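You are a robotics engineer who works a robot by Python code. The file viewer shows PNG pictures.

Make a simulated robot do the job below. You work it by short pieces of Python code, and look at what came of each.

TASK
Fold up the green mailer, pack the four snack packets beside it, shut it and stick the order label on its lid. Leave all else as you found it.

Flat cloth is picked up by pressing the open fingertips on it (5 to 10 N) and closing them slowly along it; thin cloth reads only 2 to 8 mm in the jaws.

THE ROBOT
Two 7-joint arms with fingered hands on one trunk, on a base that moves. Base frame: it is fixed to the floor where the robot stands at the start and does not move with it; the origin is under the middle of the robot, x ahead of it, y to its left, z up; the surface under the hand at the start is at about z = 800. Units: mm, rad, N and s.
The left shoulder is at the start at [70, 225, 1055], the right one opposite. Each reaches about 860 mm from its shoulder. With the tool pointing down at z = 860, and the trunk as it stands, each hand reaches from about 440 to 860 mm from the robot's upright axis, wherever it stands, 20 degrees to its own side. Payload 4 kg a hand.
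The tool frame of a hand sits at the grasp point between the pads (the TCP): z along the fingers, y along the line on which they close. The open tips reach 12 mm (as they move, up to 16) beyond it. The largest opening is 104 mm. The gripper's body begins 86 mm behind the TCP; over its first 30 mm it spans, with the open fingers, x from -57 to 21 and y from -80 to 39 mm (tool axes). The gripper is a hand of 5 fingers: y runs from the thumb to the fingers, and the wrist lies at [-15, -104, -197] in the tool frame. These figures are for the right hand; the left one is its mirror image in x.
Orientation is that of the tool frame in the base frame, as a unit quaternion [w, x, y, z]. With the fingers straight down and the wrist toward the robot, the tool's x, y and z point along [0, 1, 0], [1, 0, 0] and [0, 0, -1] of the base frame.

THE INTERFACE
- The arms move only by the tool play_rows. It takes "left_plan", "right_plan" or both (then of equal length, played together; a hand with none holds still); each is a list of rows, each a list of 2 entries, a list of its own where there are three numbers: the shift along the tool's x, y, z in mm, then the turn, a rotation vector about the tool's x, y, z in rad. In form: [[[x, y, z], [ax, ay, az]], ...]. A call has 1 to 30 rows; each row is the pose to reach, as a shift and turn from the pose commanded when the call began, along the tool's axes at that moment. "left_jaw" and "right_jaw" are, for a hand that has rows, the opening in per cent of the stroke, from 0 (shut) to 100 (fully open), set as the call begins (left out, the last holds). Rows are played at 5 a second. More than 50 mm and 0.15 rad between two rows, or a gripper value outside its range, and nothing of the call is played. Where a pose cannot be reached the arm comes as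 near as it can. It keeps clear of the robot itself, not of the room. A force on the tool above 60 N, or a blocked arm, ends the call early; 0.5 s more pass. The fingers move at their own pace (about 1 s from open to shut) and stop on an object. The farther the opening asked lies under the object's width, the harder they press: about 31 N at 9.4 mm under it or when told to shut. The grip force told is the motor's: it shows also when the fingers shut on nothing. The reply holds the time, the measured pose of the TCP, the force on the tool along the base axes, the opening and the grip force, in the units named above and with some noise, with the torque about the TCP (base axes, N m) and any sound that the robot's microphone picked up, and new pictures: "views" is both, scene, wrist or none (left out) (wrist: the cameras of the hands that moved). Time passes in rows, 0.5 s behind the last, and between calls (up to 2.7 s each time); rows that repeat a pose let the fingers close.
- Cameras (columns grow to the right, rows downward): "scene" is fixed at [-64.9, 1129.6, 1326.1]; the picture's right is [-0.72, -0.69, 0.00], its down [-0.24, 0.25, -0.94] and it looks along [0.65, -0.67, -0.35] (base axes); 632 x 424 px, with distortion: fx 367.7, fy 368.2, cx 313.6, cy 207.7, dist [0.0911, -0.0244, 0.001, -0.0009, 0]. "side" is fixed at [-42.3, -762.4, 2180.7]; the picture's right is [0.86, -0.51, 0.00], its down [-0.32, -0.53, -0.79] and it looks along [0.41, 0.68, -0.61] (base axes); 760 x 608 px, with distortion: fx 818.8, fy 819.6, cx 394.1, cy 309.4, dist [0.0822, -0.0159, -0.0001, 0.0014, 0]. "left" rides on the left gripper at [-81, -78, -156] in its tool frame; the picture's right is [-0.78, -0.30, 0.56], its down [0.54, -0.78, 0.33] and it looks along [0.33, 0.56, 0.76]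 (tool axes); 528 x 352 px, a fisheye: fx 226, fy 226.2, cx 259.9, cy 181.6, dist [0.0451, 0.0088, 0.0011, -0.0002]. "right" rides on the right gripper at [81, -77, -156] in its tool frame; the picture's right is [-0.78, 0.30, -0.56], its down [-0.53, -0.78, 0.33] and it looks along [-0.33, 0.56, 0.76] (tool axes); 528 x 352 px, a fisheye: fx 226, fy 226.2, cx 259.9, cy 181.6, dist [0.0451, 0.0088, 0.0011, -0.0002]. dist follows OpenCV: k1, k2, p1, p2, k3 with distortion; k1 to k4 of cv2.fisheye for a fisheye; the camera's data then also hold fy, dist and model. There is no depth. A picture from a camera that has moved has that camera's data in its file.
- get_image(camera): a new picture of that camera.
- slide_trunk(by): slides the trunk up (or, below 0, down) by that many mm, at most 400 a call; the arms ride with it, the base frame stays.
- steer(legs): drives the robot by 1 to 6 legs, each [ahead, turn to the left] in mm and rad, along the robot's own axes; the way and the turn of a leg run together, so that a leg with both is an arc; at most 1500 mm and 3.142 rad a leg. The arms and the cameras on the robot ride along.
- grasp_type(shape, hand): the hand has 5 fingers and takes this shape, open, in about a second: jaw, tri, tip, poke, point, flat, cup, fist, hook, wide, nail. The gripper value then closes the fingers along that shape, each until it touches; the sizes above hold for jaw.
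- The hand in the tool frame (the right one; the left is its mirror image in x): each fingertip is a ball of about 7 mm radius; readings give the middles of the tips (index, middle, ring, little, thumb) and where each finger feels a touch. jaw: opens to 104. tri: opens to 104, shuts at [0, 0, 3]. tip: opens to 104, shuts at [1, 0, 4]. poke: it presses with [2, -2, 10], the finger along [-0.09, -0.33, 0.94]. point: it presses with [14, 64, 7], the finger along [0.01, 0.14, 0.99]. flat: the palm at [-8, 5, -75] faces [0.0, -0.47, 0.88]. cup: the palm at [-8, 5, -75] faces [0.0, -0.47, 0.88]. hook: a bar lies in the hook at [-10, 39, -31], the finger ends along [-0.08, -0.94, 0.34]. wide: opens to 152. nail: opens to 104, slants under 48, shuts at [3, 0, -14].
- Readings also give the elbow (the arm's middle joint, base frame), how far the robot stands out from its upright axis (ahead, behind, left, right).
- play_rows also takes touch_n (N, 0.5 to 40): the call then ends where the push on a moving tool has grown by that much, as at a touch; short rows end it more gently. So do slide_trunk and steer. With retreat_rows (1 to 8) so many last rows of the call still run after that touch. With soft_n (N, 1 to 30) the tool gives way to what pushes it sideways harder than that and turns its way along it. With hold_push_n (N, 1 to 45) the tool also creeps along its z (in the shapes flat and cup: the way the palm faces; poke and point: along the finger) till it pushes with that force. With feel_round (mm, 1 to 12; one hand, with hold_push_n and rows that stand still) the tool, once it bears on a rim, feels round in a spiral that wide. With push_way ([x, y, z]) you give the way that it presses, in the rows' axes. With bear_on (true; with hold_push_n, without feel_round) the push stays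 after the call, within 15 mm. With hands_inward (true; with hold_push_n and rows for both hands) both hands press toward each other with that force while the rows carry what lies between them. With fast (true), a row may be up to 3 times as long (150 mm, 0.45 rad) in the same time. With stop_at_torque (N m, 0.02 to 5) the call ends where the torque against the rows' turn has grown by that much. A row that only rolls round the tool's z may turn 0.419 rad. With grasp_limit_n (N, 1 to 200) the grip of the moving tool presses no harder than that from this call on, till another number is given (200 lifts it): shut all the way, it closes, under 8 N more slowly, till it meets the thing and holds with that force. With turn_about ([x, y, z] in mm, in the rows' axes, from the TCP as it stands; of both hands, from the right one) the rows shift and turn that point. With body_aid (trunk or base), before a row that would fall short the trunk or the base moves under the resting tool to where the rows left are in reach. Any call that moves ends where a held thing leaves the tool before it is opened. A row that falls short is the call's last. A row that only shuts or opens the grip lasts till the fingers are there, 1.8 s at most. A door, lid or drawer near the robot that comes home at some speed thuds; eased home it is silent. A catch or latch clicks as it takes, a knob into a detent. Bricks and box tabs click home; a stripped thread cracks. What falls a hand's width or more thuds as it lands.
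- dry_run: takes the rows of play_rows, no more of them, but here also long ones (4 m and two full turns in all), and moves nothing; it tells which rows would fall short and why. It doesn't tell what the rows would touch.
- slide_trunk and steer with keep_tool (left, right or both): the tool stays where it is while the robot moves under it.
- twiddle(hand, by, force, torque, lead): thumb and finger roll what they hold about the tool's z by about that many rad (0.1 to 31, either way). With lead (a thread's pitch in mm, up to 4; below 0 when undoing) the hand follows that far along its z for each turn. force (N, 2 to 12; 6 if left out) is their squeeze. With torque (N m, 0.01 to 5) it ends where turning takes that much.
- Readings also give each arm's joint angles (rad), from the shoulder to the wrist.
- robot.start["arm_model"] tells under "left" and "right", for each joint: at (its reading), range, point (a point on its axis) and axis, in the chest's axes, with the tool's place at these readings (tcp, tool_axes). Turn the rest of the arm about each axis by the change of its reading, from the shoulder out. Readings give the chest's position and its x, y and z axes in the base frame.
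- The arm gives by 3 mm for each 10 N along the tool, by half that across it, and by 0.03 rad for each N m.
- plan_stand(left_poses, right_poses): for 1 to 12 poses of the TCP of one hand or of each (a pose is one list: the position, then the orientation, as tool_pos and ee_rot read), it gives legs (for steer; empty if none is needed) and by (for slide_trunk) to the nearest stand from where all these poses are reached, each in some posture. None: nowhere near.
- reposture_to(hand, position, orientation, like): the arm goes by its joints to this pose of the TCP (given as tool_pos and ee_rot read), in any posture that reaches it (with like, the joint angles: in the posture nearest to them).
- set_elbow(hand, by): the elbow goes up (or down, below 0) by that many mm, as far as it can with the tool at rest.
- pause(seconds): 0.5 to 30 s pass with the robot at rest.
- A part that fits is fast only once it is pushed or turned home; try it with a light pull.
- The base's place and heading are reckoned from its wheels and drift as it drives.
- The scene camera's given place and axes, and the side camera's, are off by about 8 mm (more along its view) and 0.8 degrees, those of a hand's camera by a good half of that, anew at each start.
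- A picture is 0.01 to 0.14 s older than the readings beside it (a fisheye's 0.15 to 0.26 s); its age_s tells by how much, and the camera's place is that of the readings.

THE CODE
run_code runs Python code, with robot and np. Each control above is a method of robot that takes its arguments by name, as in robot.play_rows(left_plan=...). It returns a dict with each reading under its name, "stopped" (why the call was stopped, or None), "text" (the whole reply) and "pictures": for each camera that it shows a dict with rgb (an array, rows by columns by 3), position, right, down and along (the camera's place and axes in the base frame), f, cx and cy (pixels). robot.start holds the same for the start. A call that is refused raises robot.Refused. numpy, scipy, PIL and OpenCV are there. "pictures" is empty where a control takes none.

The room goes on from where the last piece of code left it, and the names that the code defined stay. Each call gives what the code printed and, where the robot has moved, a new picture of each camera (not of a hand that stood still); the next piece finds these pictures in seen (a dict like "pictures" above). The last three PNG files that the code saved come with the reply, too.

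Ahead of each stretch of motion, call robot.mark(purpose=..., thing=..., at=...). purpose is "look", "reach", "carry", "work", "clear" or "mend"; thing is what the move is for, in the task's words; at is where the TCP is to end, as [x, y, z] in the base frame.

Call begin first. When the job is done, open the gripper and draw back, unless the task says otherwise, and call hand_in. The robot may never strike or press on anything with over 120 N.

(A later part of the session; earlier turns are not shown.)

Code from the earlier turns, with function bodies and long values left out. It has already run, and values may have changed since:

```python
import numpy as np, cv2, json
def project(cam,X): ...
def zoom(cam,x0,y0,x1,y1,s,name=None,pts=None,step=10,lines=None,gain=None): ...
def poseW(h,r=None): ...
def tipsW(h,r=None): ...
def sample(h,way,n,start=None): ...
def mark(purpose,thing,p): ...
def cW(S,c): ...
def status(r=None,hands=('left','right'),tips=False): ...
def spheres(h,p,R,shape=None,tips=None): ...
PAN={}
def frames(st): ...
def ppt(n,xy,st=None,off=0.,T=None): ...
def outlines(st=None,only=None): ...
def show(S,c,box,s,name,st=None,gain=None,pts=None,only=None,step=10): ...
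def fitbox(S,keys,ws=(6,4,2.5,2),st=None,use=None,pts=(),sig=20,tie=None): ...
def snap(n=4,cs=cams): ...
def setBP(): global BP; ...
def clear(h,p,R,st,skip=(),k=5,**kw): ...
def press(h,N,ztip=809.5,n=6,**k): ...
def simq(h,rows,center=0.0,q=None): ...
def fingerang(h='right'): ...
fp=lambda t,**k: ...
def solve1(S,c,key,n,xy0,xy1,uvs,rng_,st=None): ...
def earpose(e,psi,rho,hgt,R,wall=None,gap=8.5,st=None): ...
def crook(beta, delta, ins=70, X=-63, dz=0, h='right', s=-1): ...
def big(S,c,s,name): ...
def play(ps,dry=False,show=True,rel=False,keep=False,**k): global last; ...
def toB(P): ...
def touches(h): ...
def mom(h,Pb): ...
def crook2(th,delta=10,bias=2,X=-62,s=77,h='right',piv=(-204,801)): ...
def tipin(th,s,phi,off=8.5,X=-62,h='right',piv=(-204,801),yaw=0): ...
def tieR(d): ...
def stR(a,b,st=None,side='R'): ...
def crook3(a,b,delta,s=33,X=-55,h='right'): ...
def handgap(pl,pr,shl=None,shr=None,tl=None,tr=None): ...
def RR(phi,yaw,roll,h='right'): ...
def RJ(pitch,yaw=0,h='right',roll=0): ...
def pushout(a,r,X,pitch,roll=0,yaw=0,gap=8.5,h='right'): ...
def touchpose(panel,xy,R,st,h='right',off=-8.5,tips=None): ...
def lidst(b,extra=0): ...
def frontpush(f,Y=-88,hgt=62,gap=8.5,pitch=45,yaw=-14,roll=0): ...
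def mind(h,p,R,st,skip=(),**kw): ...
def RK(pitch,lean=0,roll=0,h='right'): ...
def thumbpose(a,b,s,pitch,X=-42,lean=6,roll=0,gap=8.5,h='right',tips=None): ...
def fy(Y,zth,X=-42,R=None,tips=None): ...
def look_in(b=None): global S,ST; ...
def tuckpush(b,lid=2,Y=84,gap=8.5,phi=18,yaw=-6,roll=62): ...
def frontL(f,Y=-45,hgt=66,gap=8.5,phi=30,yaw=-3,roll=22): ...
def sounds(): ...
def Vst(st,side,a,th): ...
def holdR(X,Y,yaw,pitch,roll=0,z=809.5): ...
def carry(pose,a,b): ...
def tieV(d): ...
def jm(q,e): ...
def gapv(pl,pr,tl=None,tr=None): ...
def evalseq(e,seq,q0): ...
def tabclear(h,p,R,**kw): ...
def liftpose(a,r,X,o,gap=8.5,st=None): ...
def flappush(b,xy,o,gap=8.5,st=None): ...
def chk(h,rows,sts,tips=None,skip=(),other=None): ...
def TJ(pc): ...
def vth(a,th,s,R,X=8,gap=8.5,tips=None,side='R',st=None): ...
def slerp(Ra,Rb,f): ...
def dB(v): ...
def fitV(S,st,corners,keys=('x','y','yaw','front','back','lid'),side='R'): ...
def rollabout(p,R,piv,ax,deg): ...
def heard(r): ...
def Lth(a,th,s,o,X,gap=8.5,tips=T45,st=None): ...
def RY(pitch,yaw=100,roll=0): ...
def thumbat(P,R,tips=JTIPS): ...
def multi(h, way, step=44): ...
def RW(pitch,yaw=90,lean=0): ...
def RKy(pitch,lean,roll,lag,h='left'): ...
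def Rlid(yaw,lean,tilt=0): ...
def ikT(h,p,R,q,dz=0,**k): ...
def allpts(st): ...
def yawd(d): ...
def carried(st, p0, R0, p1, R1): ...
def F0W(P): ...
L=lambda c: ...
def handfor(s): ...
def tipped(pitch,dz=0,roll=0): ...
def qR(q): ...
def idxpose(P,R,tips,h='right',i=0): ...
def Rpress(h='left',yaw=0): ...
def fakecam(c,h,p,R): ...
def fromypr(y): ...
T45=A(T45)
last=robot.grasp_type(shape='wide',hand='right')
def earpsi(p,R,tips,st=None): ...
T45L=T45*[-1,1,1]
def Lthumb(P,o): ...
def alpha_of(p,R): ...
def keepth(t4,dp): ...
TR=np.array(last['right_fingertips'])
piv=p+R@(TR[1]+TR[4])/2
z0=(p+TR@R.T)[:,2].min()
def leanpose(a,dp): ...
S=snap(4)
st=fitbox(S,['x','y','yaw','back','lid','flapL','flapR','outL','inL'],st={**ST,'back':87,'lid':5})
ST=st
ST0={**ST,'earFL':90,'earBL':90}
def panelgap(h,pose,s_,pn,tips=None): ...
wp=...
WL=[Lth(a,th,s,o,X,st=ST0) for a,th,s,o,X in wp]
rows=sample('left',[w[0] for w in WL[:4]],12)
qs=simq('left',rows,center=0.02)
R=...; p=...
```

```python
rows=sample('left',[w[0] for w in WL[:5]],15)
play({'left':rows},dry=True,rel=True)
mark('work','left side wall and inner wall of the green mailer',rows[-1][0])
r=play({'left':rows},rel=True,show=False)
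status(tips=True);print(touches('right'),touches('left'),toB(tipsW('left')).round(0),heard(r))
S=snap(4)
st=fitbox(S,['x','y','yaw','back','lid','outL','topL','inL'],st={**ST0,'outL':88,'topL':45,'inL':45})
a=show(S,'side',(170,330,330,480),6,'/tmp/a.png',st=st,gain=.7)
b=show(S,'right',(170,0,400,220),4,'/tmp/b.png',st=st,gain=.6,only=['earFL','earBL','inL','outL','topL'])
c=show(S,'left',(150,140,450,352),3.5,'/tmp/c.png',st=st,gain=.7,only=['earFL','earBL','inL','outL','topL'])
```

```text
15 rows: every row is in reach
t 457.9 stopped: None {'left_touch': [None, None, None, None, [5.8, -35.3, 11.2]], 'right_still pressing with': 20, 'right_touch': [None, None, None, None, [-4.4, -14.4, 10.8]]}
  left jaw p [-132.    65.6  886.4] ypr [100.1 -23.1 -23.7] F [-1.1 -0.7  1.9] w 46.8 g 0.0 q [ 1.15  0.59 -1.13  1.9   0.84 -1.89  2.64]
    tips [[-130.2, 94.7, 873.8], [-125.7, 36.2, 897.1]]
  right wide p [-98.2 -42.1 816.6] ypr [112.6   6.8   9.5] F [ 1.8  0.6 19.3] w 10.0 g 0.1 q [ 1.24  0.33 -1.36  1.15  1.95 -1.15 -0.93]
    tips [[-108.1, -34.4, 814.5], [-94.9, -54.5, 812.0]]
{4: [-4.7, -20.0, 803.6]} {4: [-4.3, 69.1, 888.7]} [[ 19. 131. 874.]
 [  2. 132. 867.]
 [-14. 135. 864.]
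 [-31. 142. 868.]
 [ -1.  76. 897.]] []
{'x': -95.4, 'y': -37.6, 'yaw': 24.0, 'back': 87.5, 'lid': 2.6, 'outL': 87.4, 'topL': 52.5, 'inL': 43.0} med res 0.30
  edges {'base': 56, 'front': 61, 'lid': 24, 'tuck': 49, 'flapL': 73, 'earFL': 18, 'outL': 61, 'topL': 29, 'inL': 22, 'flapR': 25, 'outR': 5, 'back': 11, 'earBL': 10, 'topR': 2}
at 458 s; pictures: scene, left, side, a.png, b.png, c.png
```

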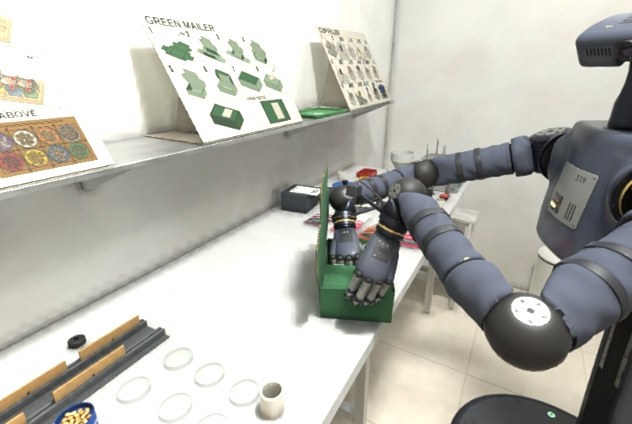

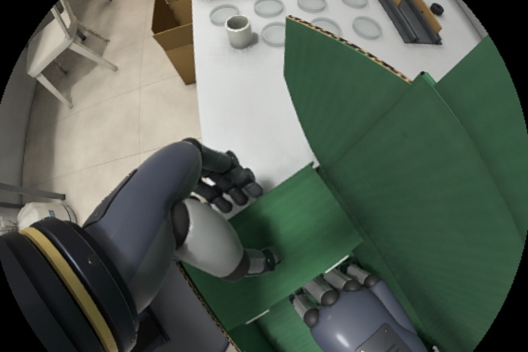

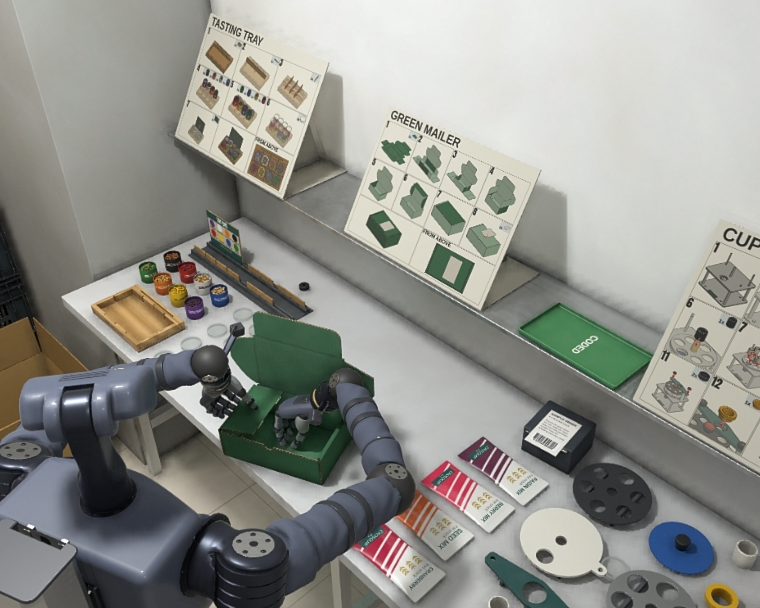

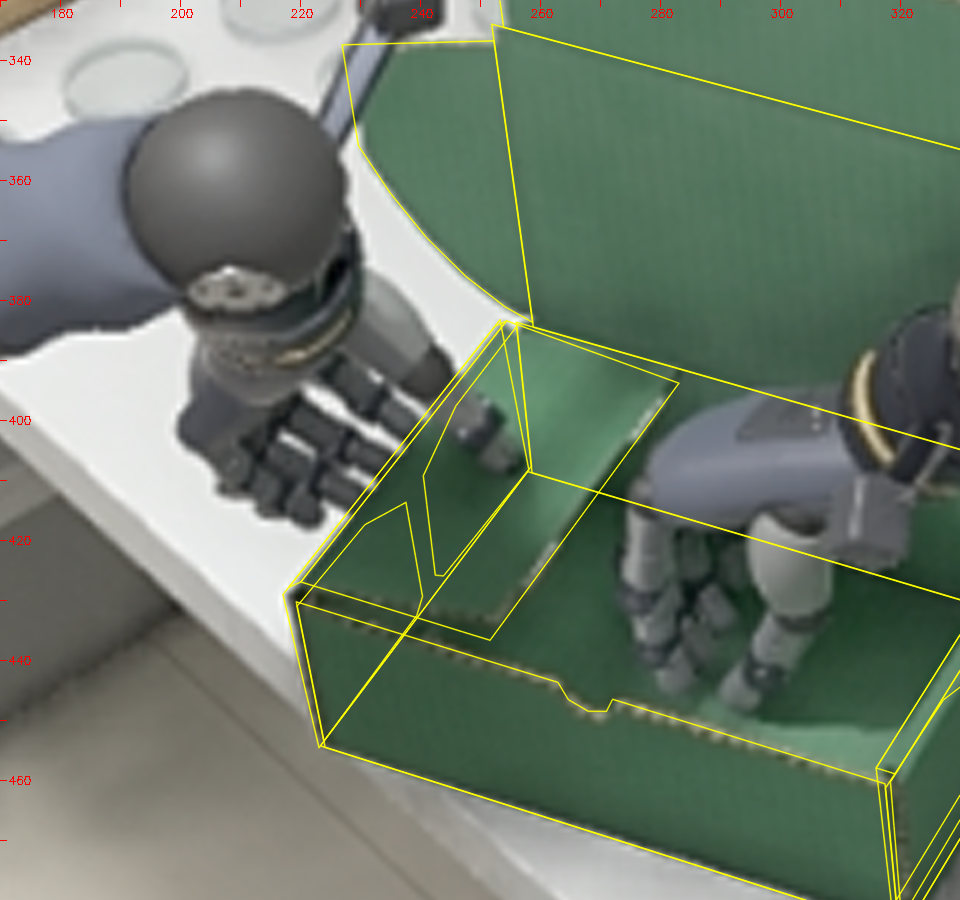

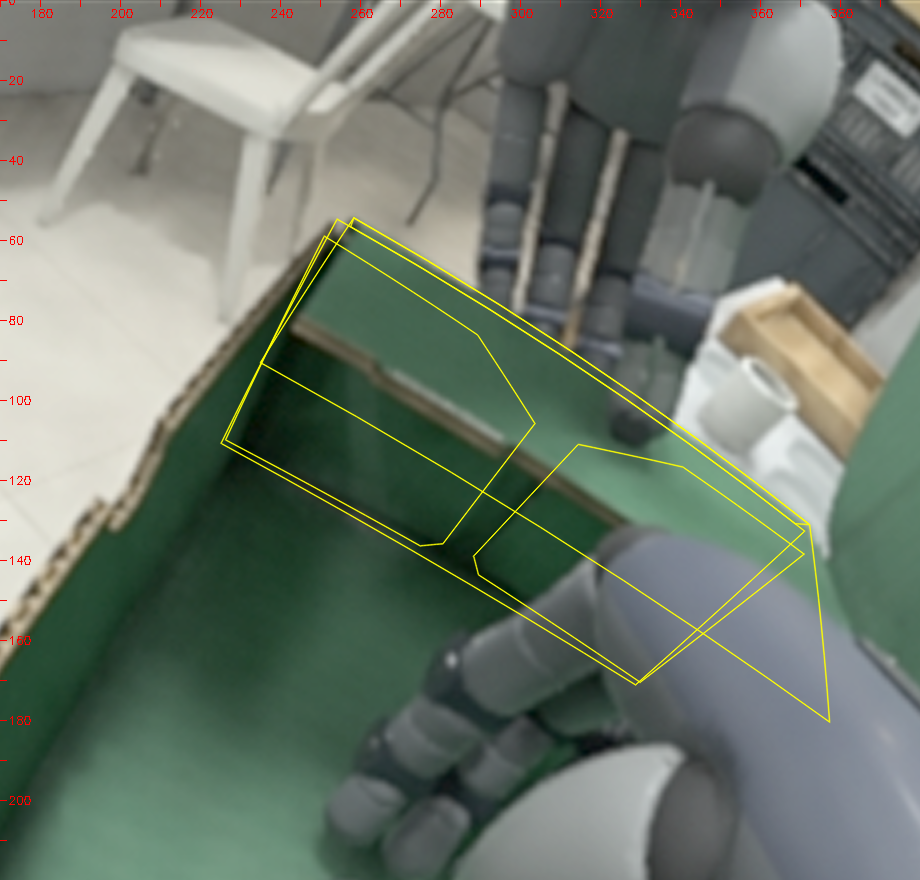

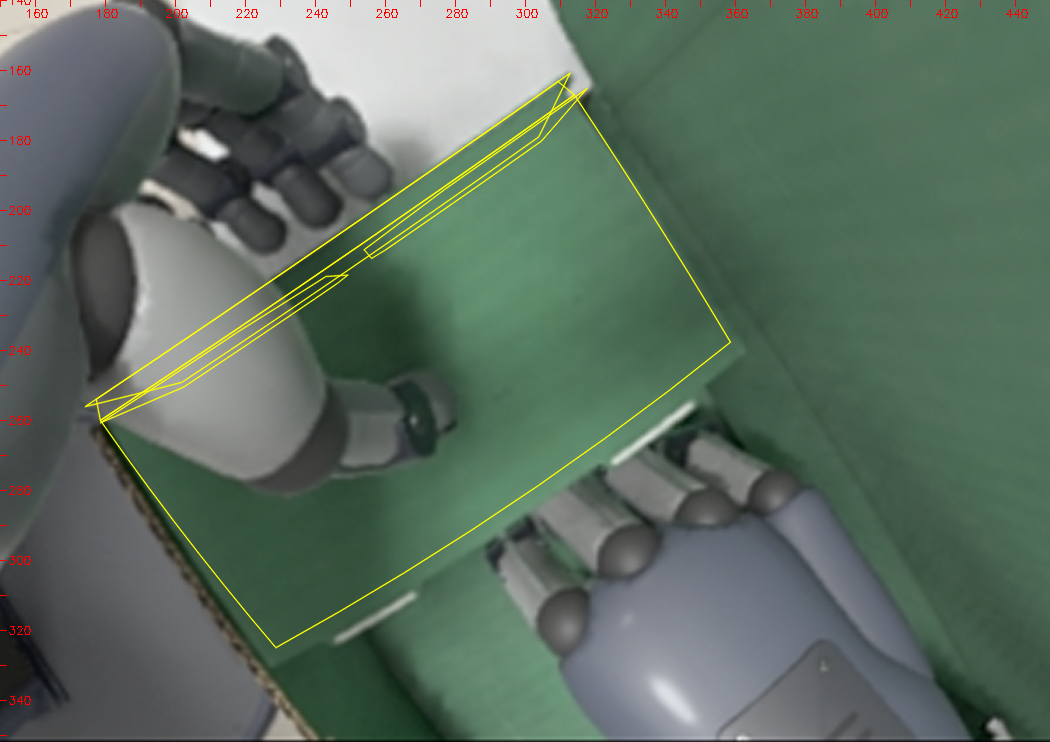

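```python
ST={**st,'topL':45,'inL':45,'outL':89};setBP()
st=fitbox(S,['x','y','yaw','back','lid','front','outL','topL','inL'],use=['side','scene','right','left'],ws=(4,2.5,2))
def lines_for(c,vals,key,pn):
    cam=cW(S,c);return [project(cam,l) for v in vals for l in outlines({**st,key:v},[pn])]
a=zoom(S['side'],205,410,335,495,8,'/tmp/a.png',lines=lines_for('side',(82,90),'front','front'),gain=.7)
b=zoom(S['right'],80,30,280,330,3.5,'/tmp/b.png',lines=lines_for('right',(82,90),'front','front'),gain=.7)
c=zoom(S['scene'],310,270,400,330,10,'/tmp/c.png',lines=lines_for('scene',(82,90),'front','front')+lines_for('scene',(82,90),'back','back'),gain=.7)
```

```text
{'x': -95.1, 'y': -37.4, 'yaw': 23.9, 'back': 88.0, 'lid': 2.0, 'front': 87.2, 'outL': 87.3, 'topL': 52.8, 'inL': 42.3} med res 0.24
  edges {'base': 56, 'front': 51, 'lid': 22, 'tuck': 49, 'flapL': 72, 'earFL': 18, 'outL': 62, 'topL': 29, 'inL': 22, 'flapR': 25, 'outR': 5, 'back': 11, 'earBL': 9, 'topR': 2}
at 458 s; pictures: a.png, b.png, c.png
```

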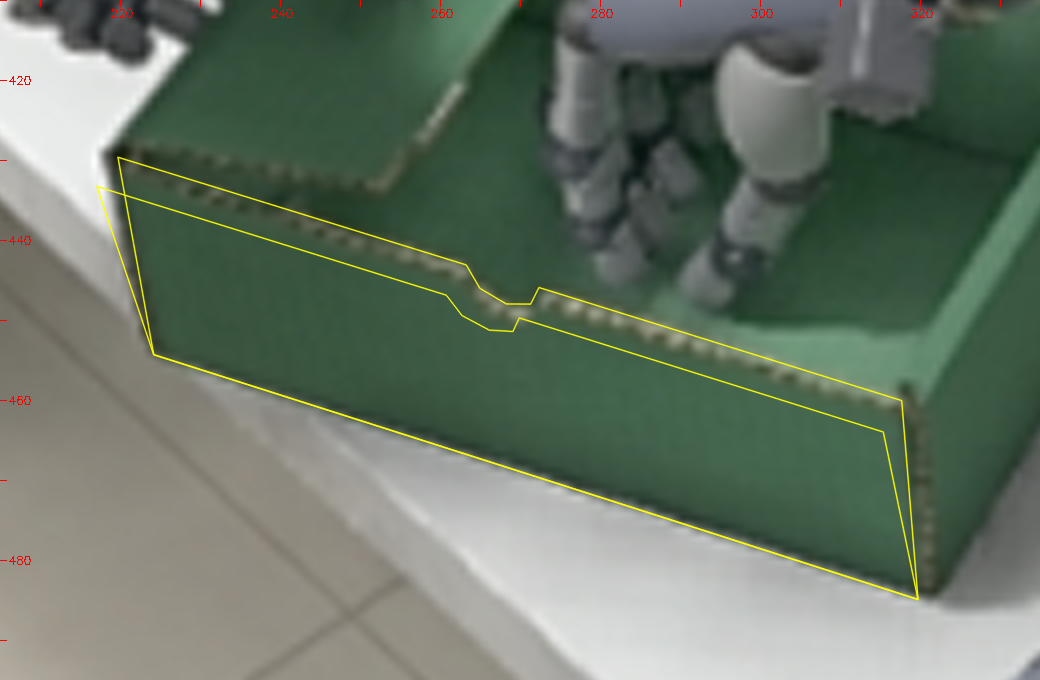

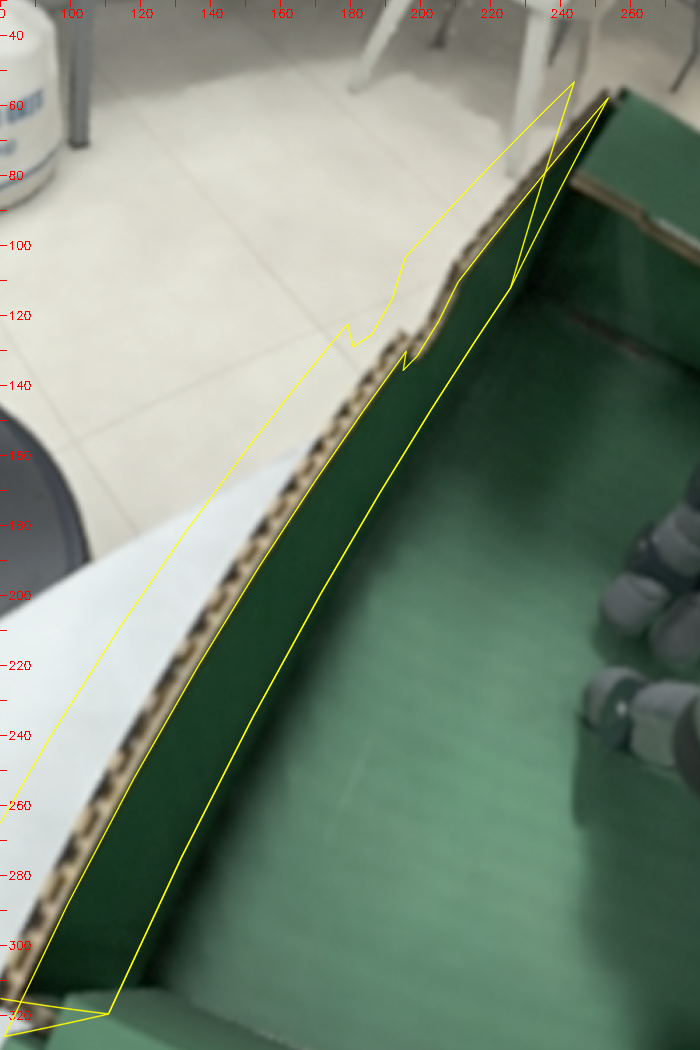

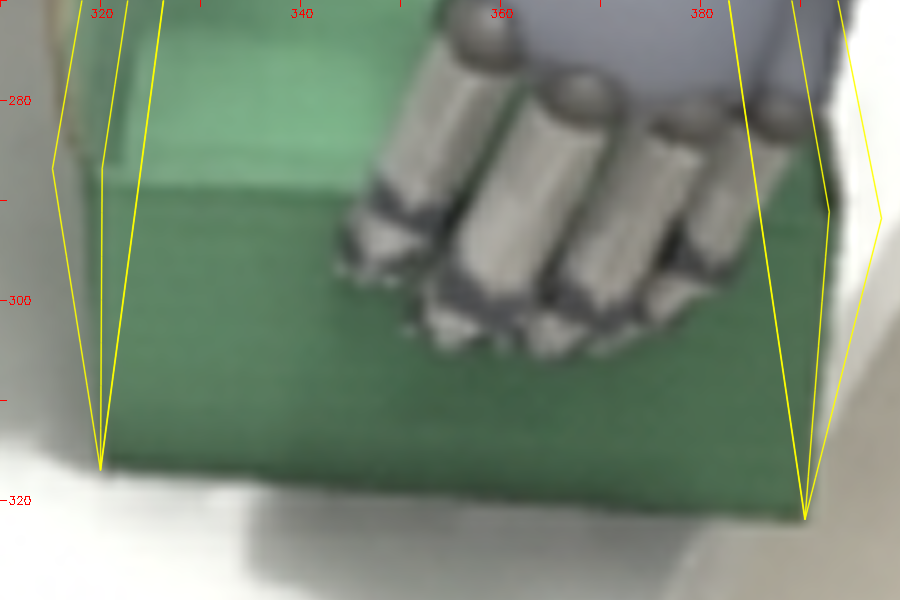

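```python
ST={**st,'front':89,'outL':88,'topL':46,'inL':46};setBP()
def theta_of(p,R,tips,a=88,f=.5):
    for th_ in np.arange(180,60,-2.):
        g=panelgap('left',(p,R),{**ST,'outL':a,'topL':th_*f,'inL':th_*(1-f)},'inL',tips)
        if g[0]<0: return th_,g[1]
    return None
cands=[([17,135,862],(67,20,3),45),([13,134,850],(71,19,3),45),([9,132,838],(76,18,3),45),([6,130,827],(80,18,3),45),([6,129,825],(81,18,3),31),([6,129,825],(81,18,3),16)]
rows=[idxpose(P,RK(*o,'left'),TJ(pc),'left') for P,o,pc in cands]
for c0 in (0.0,0.02):
  qs=simq('left',rows,center=c0)
  for (p,R),(P,o,pc),(q,e,pts) in zip(rows,cands,qs):
    t=toB(p+(TJ(pc)*[-1,1,1])@R.T).round(0)
    print(t[[0,2,3,4]].tolist(),theta_of(p,R,TJ(pc)),[ (n,panelgap('left',(p,R),{**ST,'topL':75,'inL':75},n,TJ(pc))) for n in('outL','topL','tuck','flapL')] if c0==0 else '',tabclear('left',p,R,tips=TJ(pc))[0],'jm %.2f'%jm(q,e),q.round(2),'gap %.0f'%gapv((p,R),poseW('right'),tl=TJ(pc)))
play({'left':rows[:4]},dry=True,rel=True)
```

```text
[[17.0, 135.0, 862.0], [-16.0, 139.0, 853.0], [-34.0, 146.0, 860.0], [-2.0, 79.0, 883.0]] (np.float64(106.0), 'thtip') [('outL', (4.6, 'tip0')), ('topL', (14.0, 'tip0')), ('tuck', (39.1, 'cam')), ('flapL', (59.5, 'cam'))] 46 jm 0.08 [ 1.14  0.56 -1.16  1.89  0.81 -1.93  2.69] gap 44
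[[13.0, 134.0, 850.0], [-20.0, 138.0, 842.0], [-39.0, 144.0, 849.0], [-4.0, 76.0, 867.0]] (np.float64(124.0), 'thtip') [('outL', (4.0, 'tip0')), ('topL', (20.0, 'f0')), ('tuck', (38.3, 'cam')), ('flapL', (54.7, 'cam'))] 35 jm 0.03 [ 1.15  0.52 -1.21  1.85  0.79 -1.98  2.71] gap 40
[[9.0, 132.0, 838.0], [-25.0, 135.0, 831.0], [-43.0, 141.0, 839.0], [-6.0, 72.0, 851.0]] (np.float64(136.0), 'thtip') [('outL', (2.4, 'tip0')), ('topL', (18.2, 'f1')), ('tuck', (37.0, 'cam')), ('flapL', (56.8, 'cam'))] 24 jm -0.04 [ 1.19  0.47 -1.31  1.8   0.8  -2.01  2.76] gap 34
[[6.0, 130.0, 827.0], [-28.0, 133.0, 820.0], [-46.0, 138.0, 829.0], [-8.0, 69.0, 836.0]] (np.float64(144.0), 'thtip') [('outL', (0.8, 'tip0')), ('topL', (8.7, 'f3')), ('tuck', (38.5, 'cam')), ('flapL', (65.6, 'cam'))] 13 jm -0.02 [ 1.24  0.43 -1.42  1.76  0.83 -2.01  2.83] gap 28
[[6.0, 129.0, 825.0], [-28.0, 132.0, 818.0], [-46.0, 137.0, 826.0], [-6.0, 83.0, 831.0]] (np.float64(156.0), 'thtip') [('outL', (-0.1, 'tip0')), ('topL', (11.0, 'f3')), ('tuck', (37.8, 'cam')), ('flapL', (62.6, 'cam'))] 11 jm -0.00 [ 1.25  0.44 -1.44  1.76  0.82 -2.01  2.83] gap 40
[[6.0, 129.0, 825.0], [-27.0, 132.0, 818.0], [-45.0, 137.0, 825.0], [-4.0, 98.0, 828.0]] (np.float64(170.0), 'thtip') [('outL', (-0.1, 'tip0')), ('topL', (8.3, 'th')), ('tuck', (36.8, 'cam')), ('flapL', (56.4, 'cam'))] 11 jm 0.01 [ 1.25  0.46 -1.44  1.77  0.82 -2.    2.82] gap 56
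[[17.0, 135.0, 862.0], [-16.0, 139.0, 853.0], [-34.0, 146.0, 860.0], [-2.0, 79.0, 883.0]] (np.float64(106.0), 'thtip')  46 jm 0.10 [ 1.17  0.57 -1.2   1.89  0.84 -1.91  2.71] gap 44
[[13.0, 134.0, 850.0], [-20.0, 138.0, 842.0], [-39.0, 144.0, 849.0], [-4.0, 76.0, 867.0]] (np.float64(124.0), 'thtip')  35 jm 0.07 [ 1.2   0.53 -1.27  1.85  0.84 -1.94  2.75] gap 40
[[9.0, 132.0, 838.0], [-25.0, 135.0, 831.0], [-43.0, 141.0, 839.0], [-6.0, 72.0, 851.0]] (np.float64(136.0), 'thtip')  24 jm 0.03 [ 1.23  0.48 -1.36  1.8   0.84 -1.98  2.79] gap 34
[[6.0, 130.0, 827.0], [-28.0, 133.0, 820.0], [-46.0, 138.0, 829.0], [-8.0, 69.0, 836.0]] (np.float64(144.0), 'thtip')  13 jm 0.01 [ 1.26  0.44 -1.44  1.76  0.84 -2.    2.84] gap 28
[[6.0, 129.0, 825.0], [-28.0, 132.0, 818.0], [-46.0, 137.0, 826.0], [-6.0, 83.0, 831.0]] (np.float64(156.0), 'thtip')  11 jm 0.03 [ 1.28  0.44 -1.49  1.76  0.86 -1.98  2.85] gap 40
[[6.0, 129.0, 825.0], [-27.0, 132.0, 818.0], [-45.0, 137.0, 825.0], [-4.0, 98.0, 828.0]] (np.float64(170.0), 'thtip')  11 jm 0.05 [ 1.31  0.47 -1.52  1.77  0.88 -1.95  2.86] gap 56
4 rows: every row is in reach
at 458 s; pictures: scene, side
```

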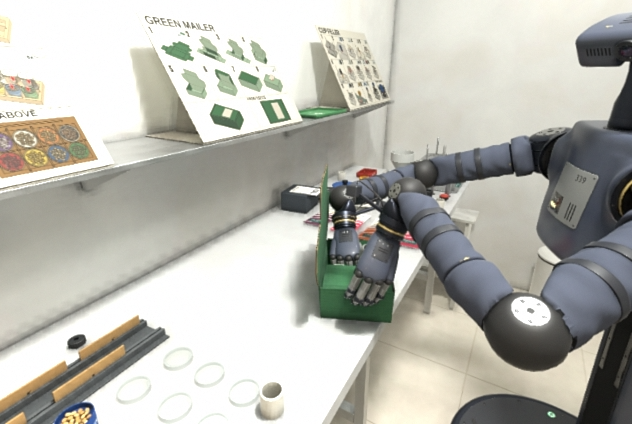

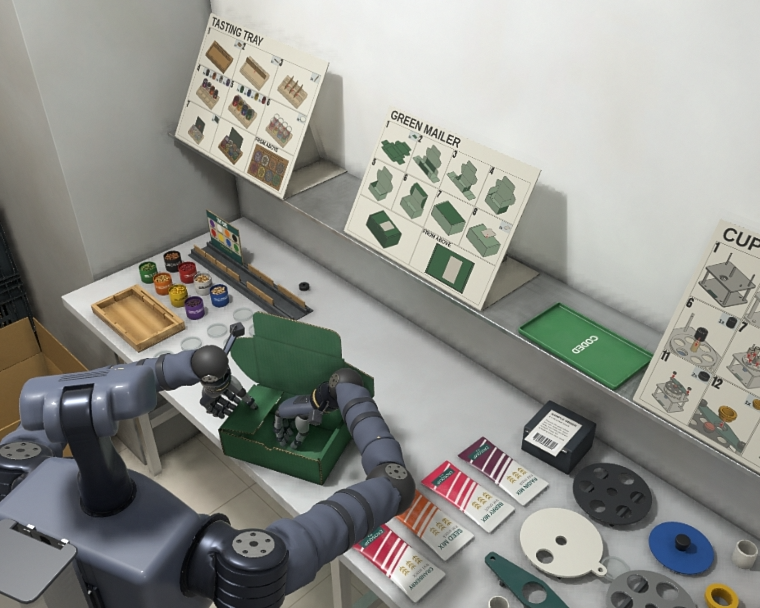

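```python
way=[idxpose(P,RK(*o,'left'),TJ(45),'left') for P,o in [([17,134,862],(67,19,3)),([13,133,850],(71,18,3)),([9,132,838],(76,17,3))]]
rows=sample('left',way,7)
mark('work','left inner wall of the green mailer',rows[-1][0])
r=play({'left':rows},rel=True,show=False)
status(tips=True);print(touches('right'),touches('left'),toB(tipsW('left')).round(0),heard(r))
if r['stopped'] is None:
    rows=[idxpose([7,131,831],RK(79,17,3,'left'),TJ(35),'left'),idxpose([6,129,825],RK(81,17,3,'left'),TJ(31),'left'),idxpose([6,129,825],RK(81,17,3,'left'),TJ(31),'left')]
    r=play({'left':rows},rel=True,left_jaw=31,show=False)
    status(tips=True);print(touches('right'),touches('left'),toB(tipsW('left')).round(0),heard(r))
S=snap(4)
st=fitbox(S,['x','y','yaw','back','lid','outL','topL','inL'],st={**ST,'outL':89,'topL':78,'inL':78})
a=show(S,'side',(170,330,330,480),6,'/tmp/a.png',st=st,gain=.7,only=['inL','outL','topL'])
b=show(S,'right',(170,0,400,220),4,'/tmp/b.png',st=st,gain=.6,only=['inL','outL','topL'])
c=show(S,'left',(150,140,450,352),3.5,'/tmp/c.png',st=st,gain=.7,only=['inL','outL','topL'])
```

```text
t 460.1 stopped: None {'left_touch': [None, None, None, None, [1.9, -27.3, 6.0]], 'right_still pressing with': 20, 'right_touch': [None, None, None, None, [-6.3, -13.8, 11.7]]}
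  left jaw p [-141.1   56.1  846.5] ypr [106.7 -12.4 -18.3] F [ 0.  -0.2  2.5] w 47.2 g 0.1 q [ 1.2   0.47 -1.32  1.79  0.82 -2.01  2.76]
    tips [[-143.2, 86.8, 838.8], [-131.1, 26.1, 851.3]]
  right wide p [-97.  -43.  816.5] ypr [112.6   6.8   9.5] F [ 0.3 -1.6 21.7] w 6.6 g 0.1 q [ 1.24  0.33 -1.36  1.15  1.95 -1.15 -0.93]
    tips [[-107.0, -35.3, 814.4], [-92.8, -54.3, 810.9]]
{4: [-0.0, -16.6, 802.4]} {4: [-7.5, 76.2, 846.2]} [[  6. 133. 839.]
 [-10. 134. 833.]
 [-27. 136. 831.]
 [-44. 140. 838.]
 [ -7.  73. 851.]] []
t 461.2 stopped: None {'left_touch': [[-5.7, 16.6, 5.3], [10.4, 16.6, 4.6], [28.5, 14.3, 1.5], None, [0.9, -18.8, 5.2]], 'right_still pressing with': 20, 'right_touch': [None, None, None, None, [-6.0, -13.8, 11.3]]}
  left jaw p [-142.9   59.6  831.2] ypr [108.2  -7.4 -17.5] F [-0.6  1.4  0.4] w 32.6 g 8.6 q [ 1.26  0.44 -1.44  1.74  0.84 -2.01  2.82]
    tips [[-143.2, 82.6, 826.5], [-134.8, 36.2, 832.1]]
  right wide p [-97.3 -42.6 816.2] ypr [112.6   6.7   9.4] F [ 0.3 -1.2 19.9] w 8.4 g 0.0 q [ 1.24  0.33 -1.36  1.15  1.95 -1.15 -0.92]
    tips [[-107.2, -34.9, 814.0], [-93.4, -53.8, 811.6]]
{4: [-0.3, -16.3, 802.6]} {0: [4.2, 123.3, 825.7], 1: [-11.3, 124.3, 821.6], 2: [-29.7, 123.6, 819.4], 4: [-5.6, 88.8, 828.4]} [[  5. 129. 827.]
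 [-11. 131. 821.]
 [-29. 130. 820.]
 [-47. 132. 827.]
 [ -6.  83. 832.]] []
{'x': -95.0, 'y': -38.2, 'yaw': 24.0, 'back': 88.4, 'lid': 1.4, 'outL': 86.8, 'topL': 66.3, 'inL': 78.0} med res 0.27
  edges {'base': 49, 'front': 45, 'lid': 22, 'tuck': 50, 'flapL': 71, 'earFL': 10, 'outL': 55, 'flapR': 24, 'earBR': 2, 'outR': 8, 'back': 10, 'earBL': 9, 'topR': 6, 'inR': 4, 'topL': 17, 'inL': 9}
at 462 s; pictures: scene, left, side, a.png, b.png, c.png
```

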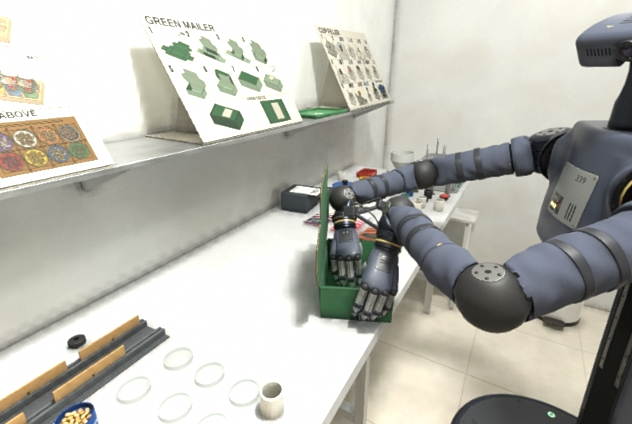

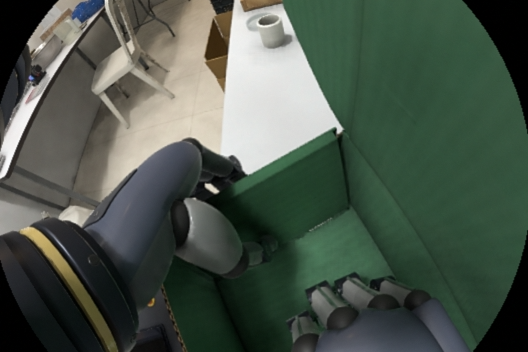

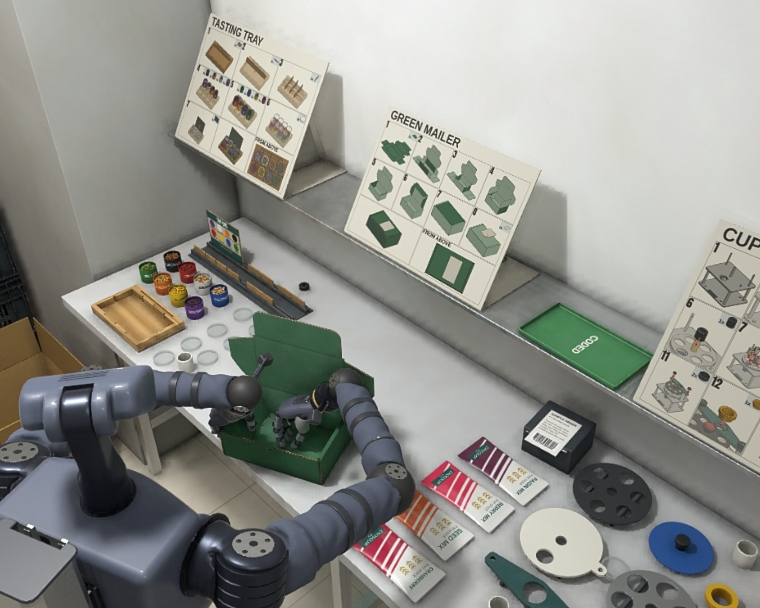

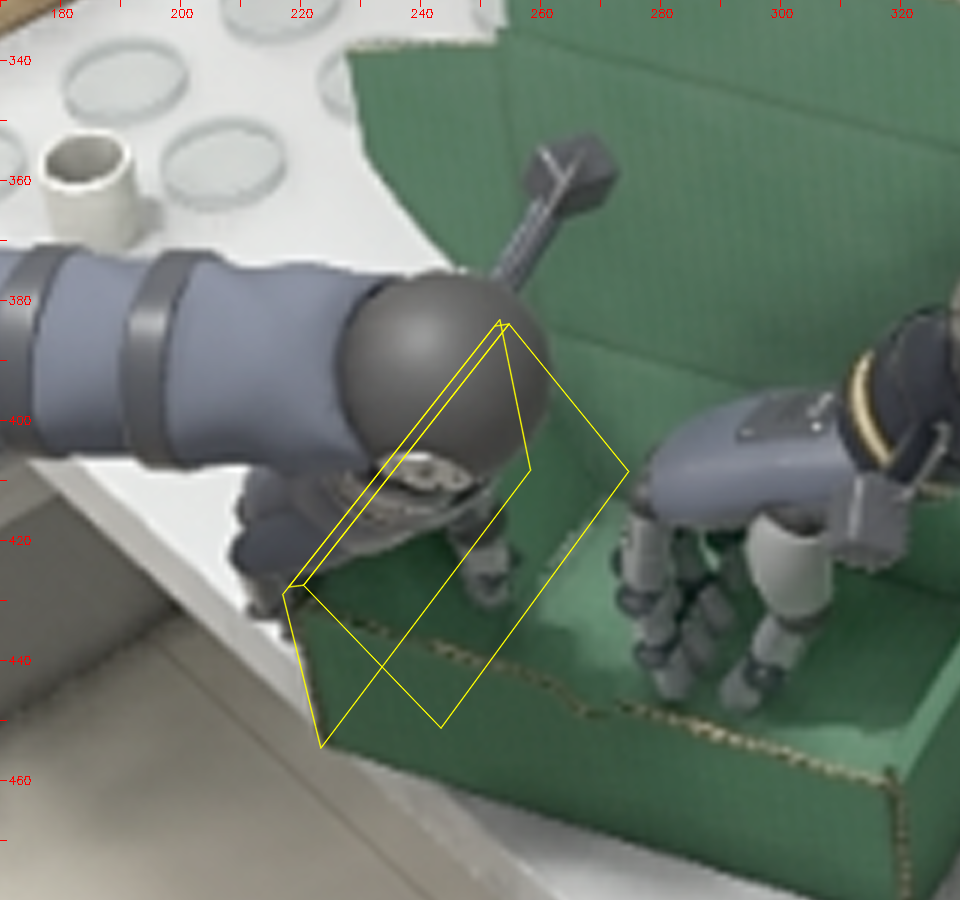

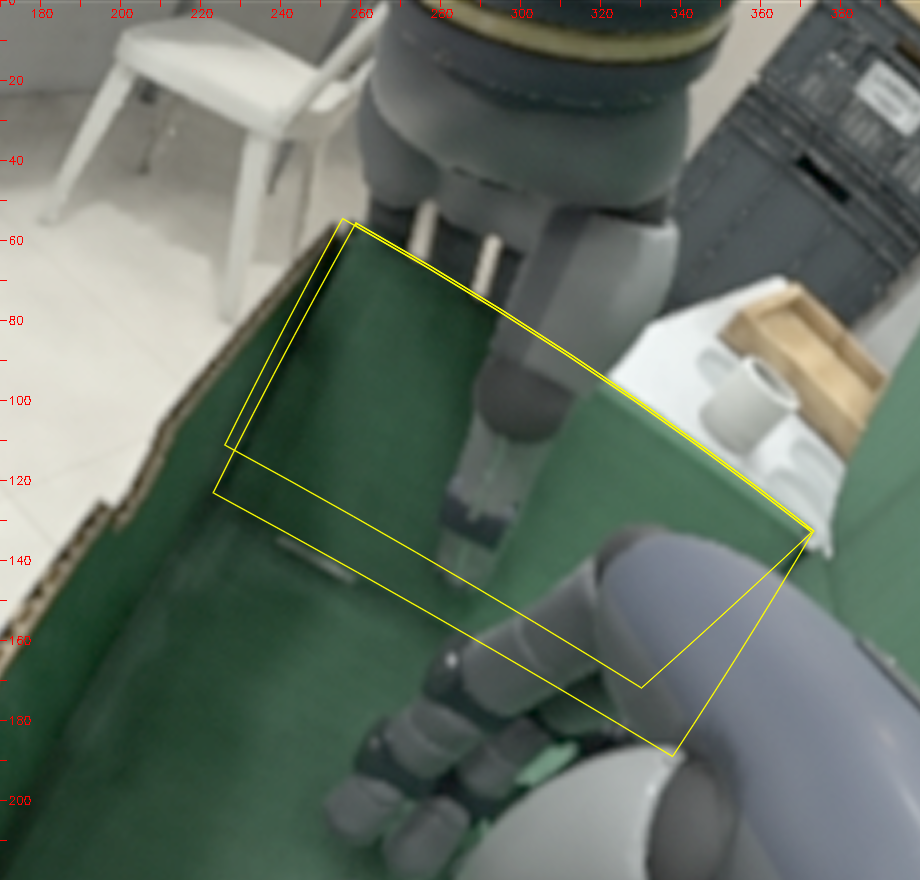

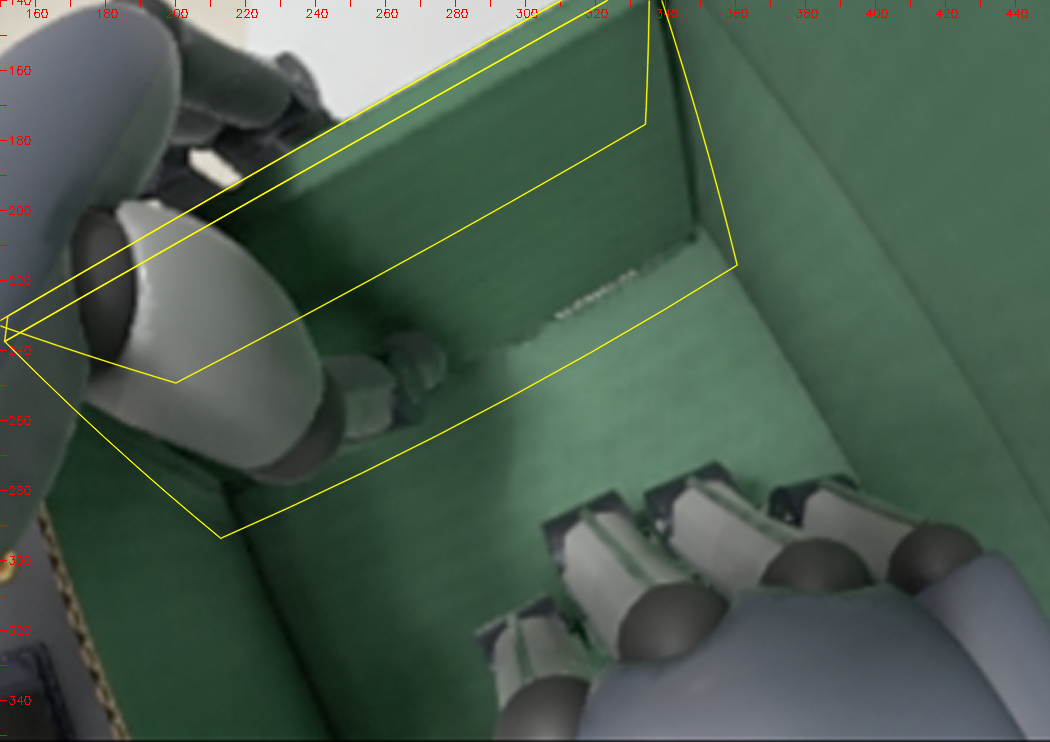

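```python
ST={**ST,'x':st['x'],'y':st['y'],'yaw':st['yaw']};setBP()
RL=RK(81,17,3,'left')
rows=[idxpose([5,128.5,826],RL,TJ(22),'left'),idxpose([5,128,826],RL,TJ(14),'left')]+[idxpose([5,128,826],RL,TJ(12),'left')]*3
mark('work','left inner wall of the green mailer',rows[-1][0])
r=play({'left':rows},rel=True,left_jaw=0,grasp_limit_n=200,show=False)
status(tips=True);print(touches('right'),touches('left'),toB(tipsW('left')).round(0),heard(r))
S=snap(4)
st=fitbox(S,['x','y','yaw','back','lid','outL'],st={**ST,'outL':89,'topL':88,'inL':88})
a=show(S,'side',(170,330,330,480),6,'/tmp/a.png',st=st,gain=.7,only=['inL','outL','topL'])
b=show(S,'right',(170,0,400,220),4,'/tmp/b.png',st=st,gain=.6,only=['inL','outL','topL'])
c=show(S,'left',(150,100,450,352),3.5,'/tmp/c.png',st=st,gain=.7,only=['inL','outL','topL'])
```

```text
t 463.1 stopped: None {'left_mean force': [0.62, -0.5, 2.59], 'left_touch': [[-6.1, 12.4, 5.3], [10.6, 11.1, 4.2], [27.0, 9.4, -0.1], None, [1.3, -13.6, 3.7]], 'right_mean force': [0.66, -2.32, 20.61], 'right_still pressing with': 20, 'right_touch': [None, None, None, None, [-5.8, -12.9, 10.6]]}
  left jaw p [-144.7   65.8  830. ] ypr [108.8  -7.9 -17.8] F [ 0.6 -0.6  2.5] w 19.1 g 23.7 q [ 1.25  0.46 -1.44  1.76  0.84 -2.    2.82]
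    tips [[-143.8, 83.3, 826.3], [-137.7, 47.7, 830.9]]
  right wide p [-96.7 -42.2 816.8] ypr [112.6   6.7   9.5] F [ 0.3 -2.5 20.6] w 8.9 g 0.1 q [ 1.24  0.33 -1.36  1.15  1.95 -1.15 -0.93]
    tips [[-106.7, -34.5, 814.6], [-92.9, -53.4, 812.2]]
{4: [0.4, -14.6, 804.0]} {0: [5.4, 126.3, 825.1], 1: [-10.9, 125.9, 821.3], 2: [-28.0, 125.7, 820.6], 4: [-4.4, 101.2, 828.0]} [[  5. 131. 826.]
 [-11. 130. 822.]
 [-29. 131. 820.]
 [-47. 133. 826.]
 [ -4.  96. 831.]] []
{'x': -95.2, 'y': -38.1, 'yaw': 24.0, 'back': 88.1, 'lid': 1.8, 'outL': 87.8} med res 0.31
  edges {'base': 50, 'front': 49, 'lid': 23, 'tuck': 49, 'flapL': 71, 'earFL': 8, 'outL': 51, 'flapR': 25, 'outR': 8, 'back': 10, 'earBL': 9, 'earFR': 1, 'earBR': 1, 'topR': 6, 'inR': 5, 'topL': 16}
at 463 s; pictures: scene, left, side, a.png, b.png, c.png
```

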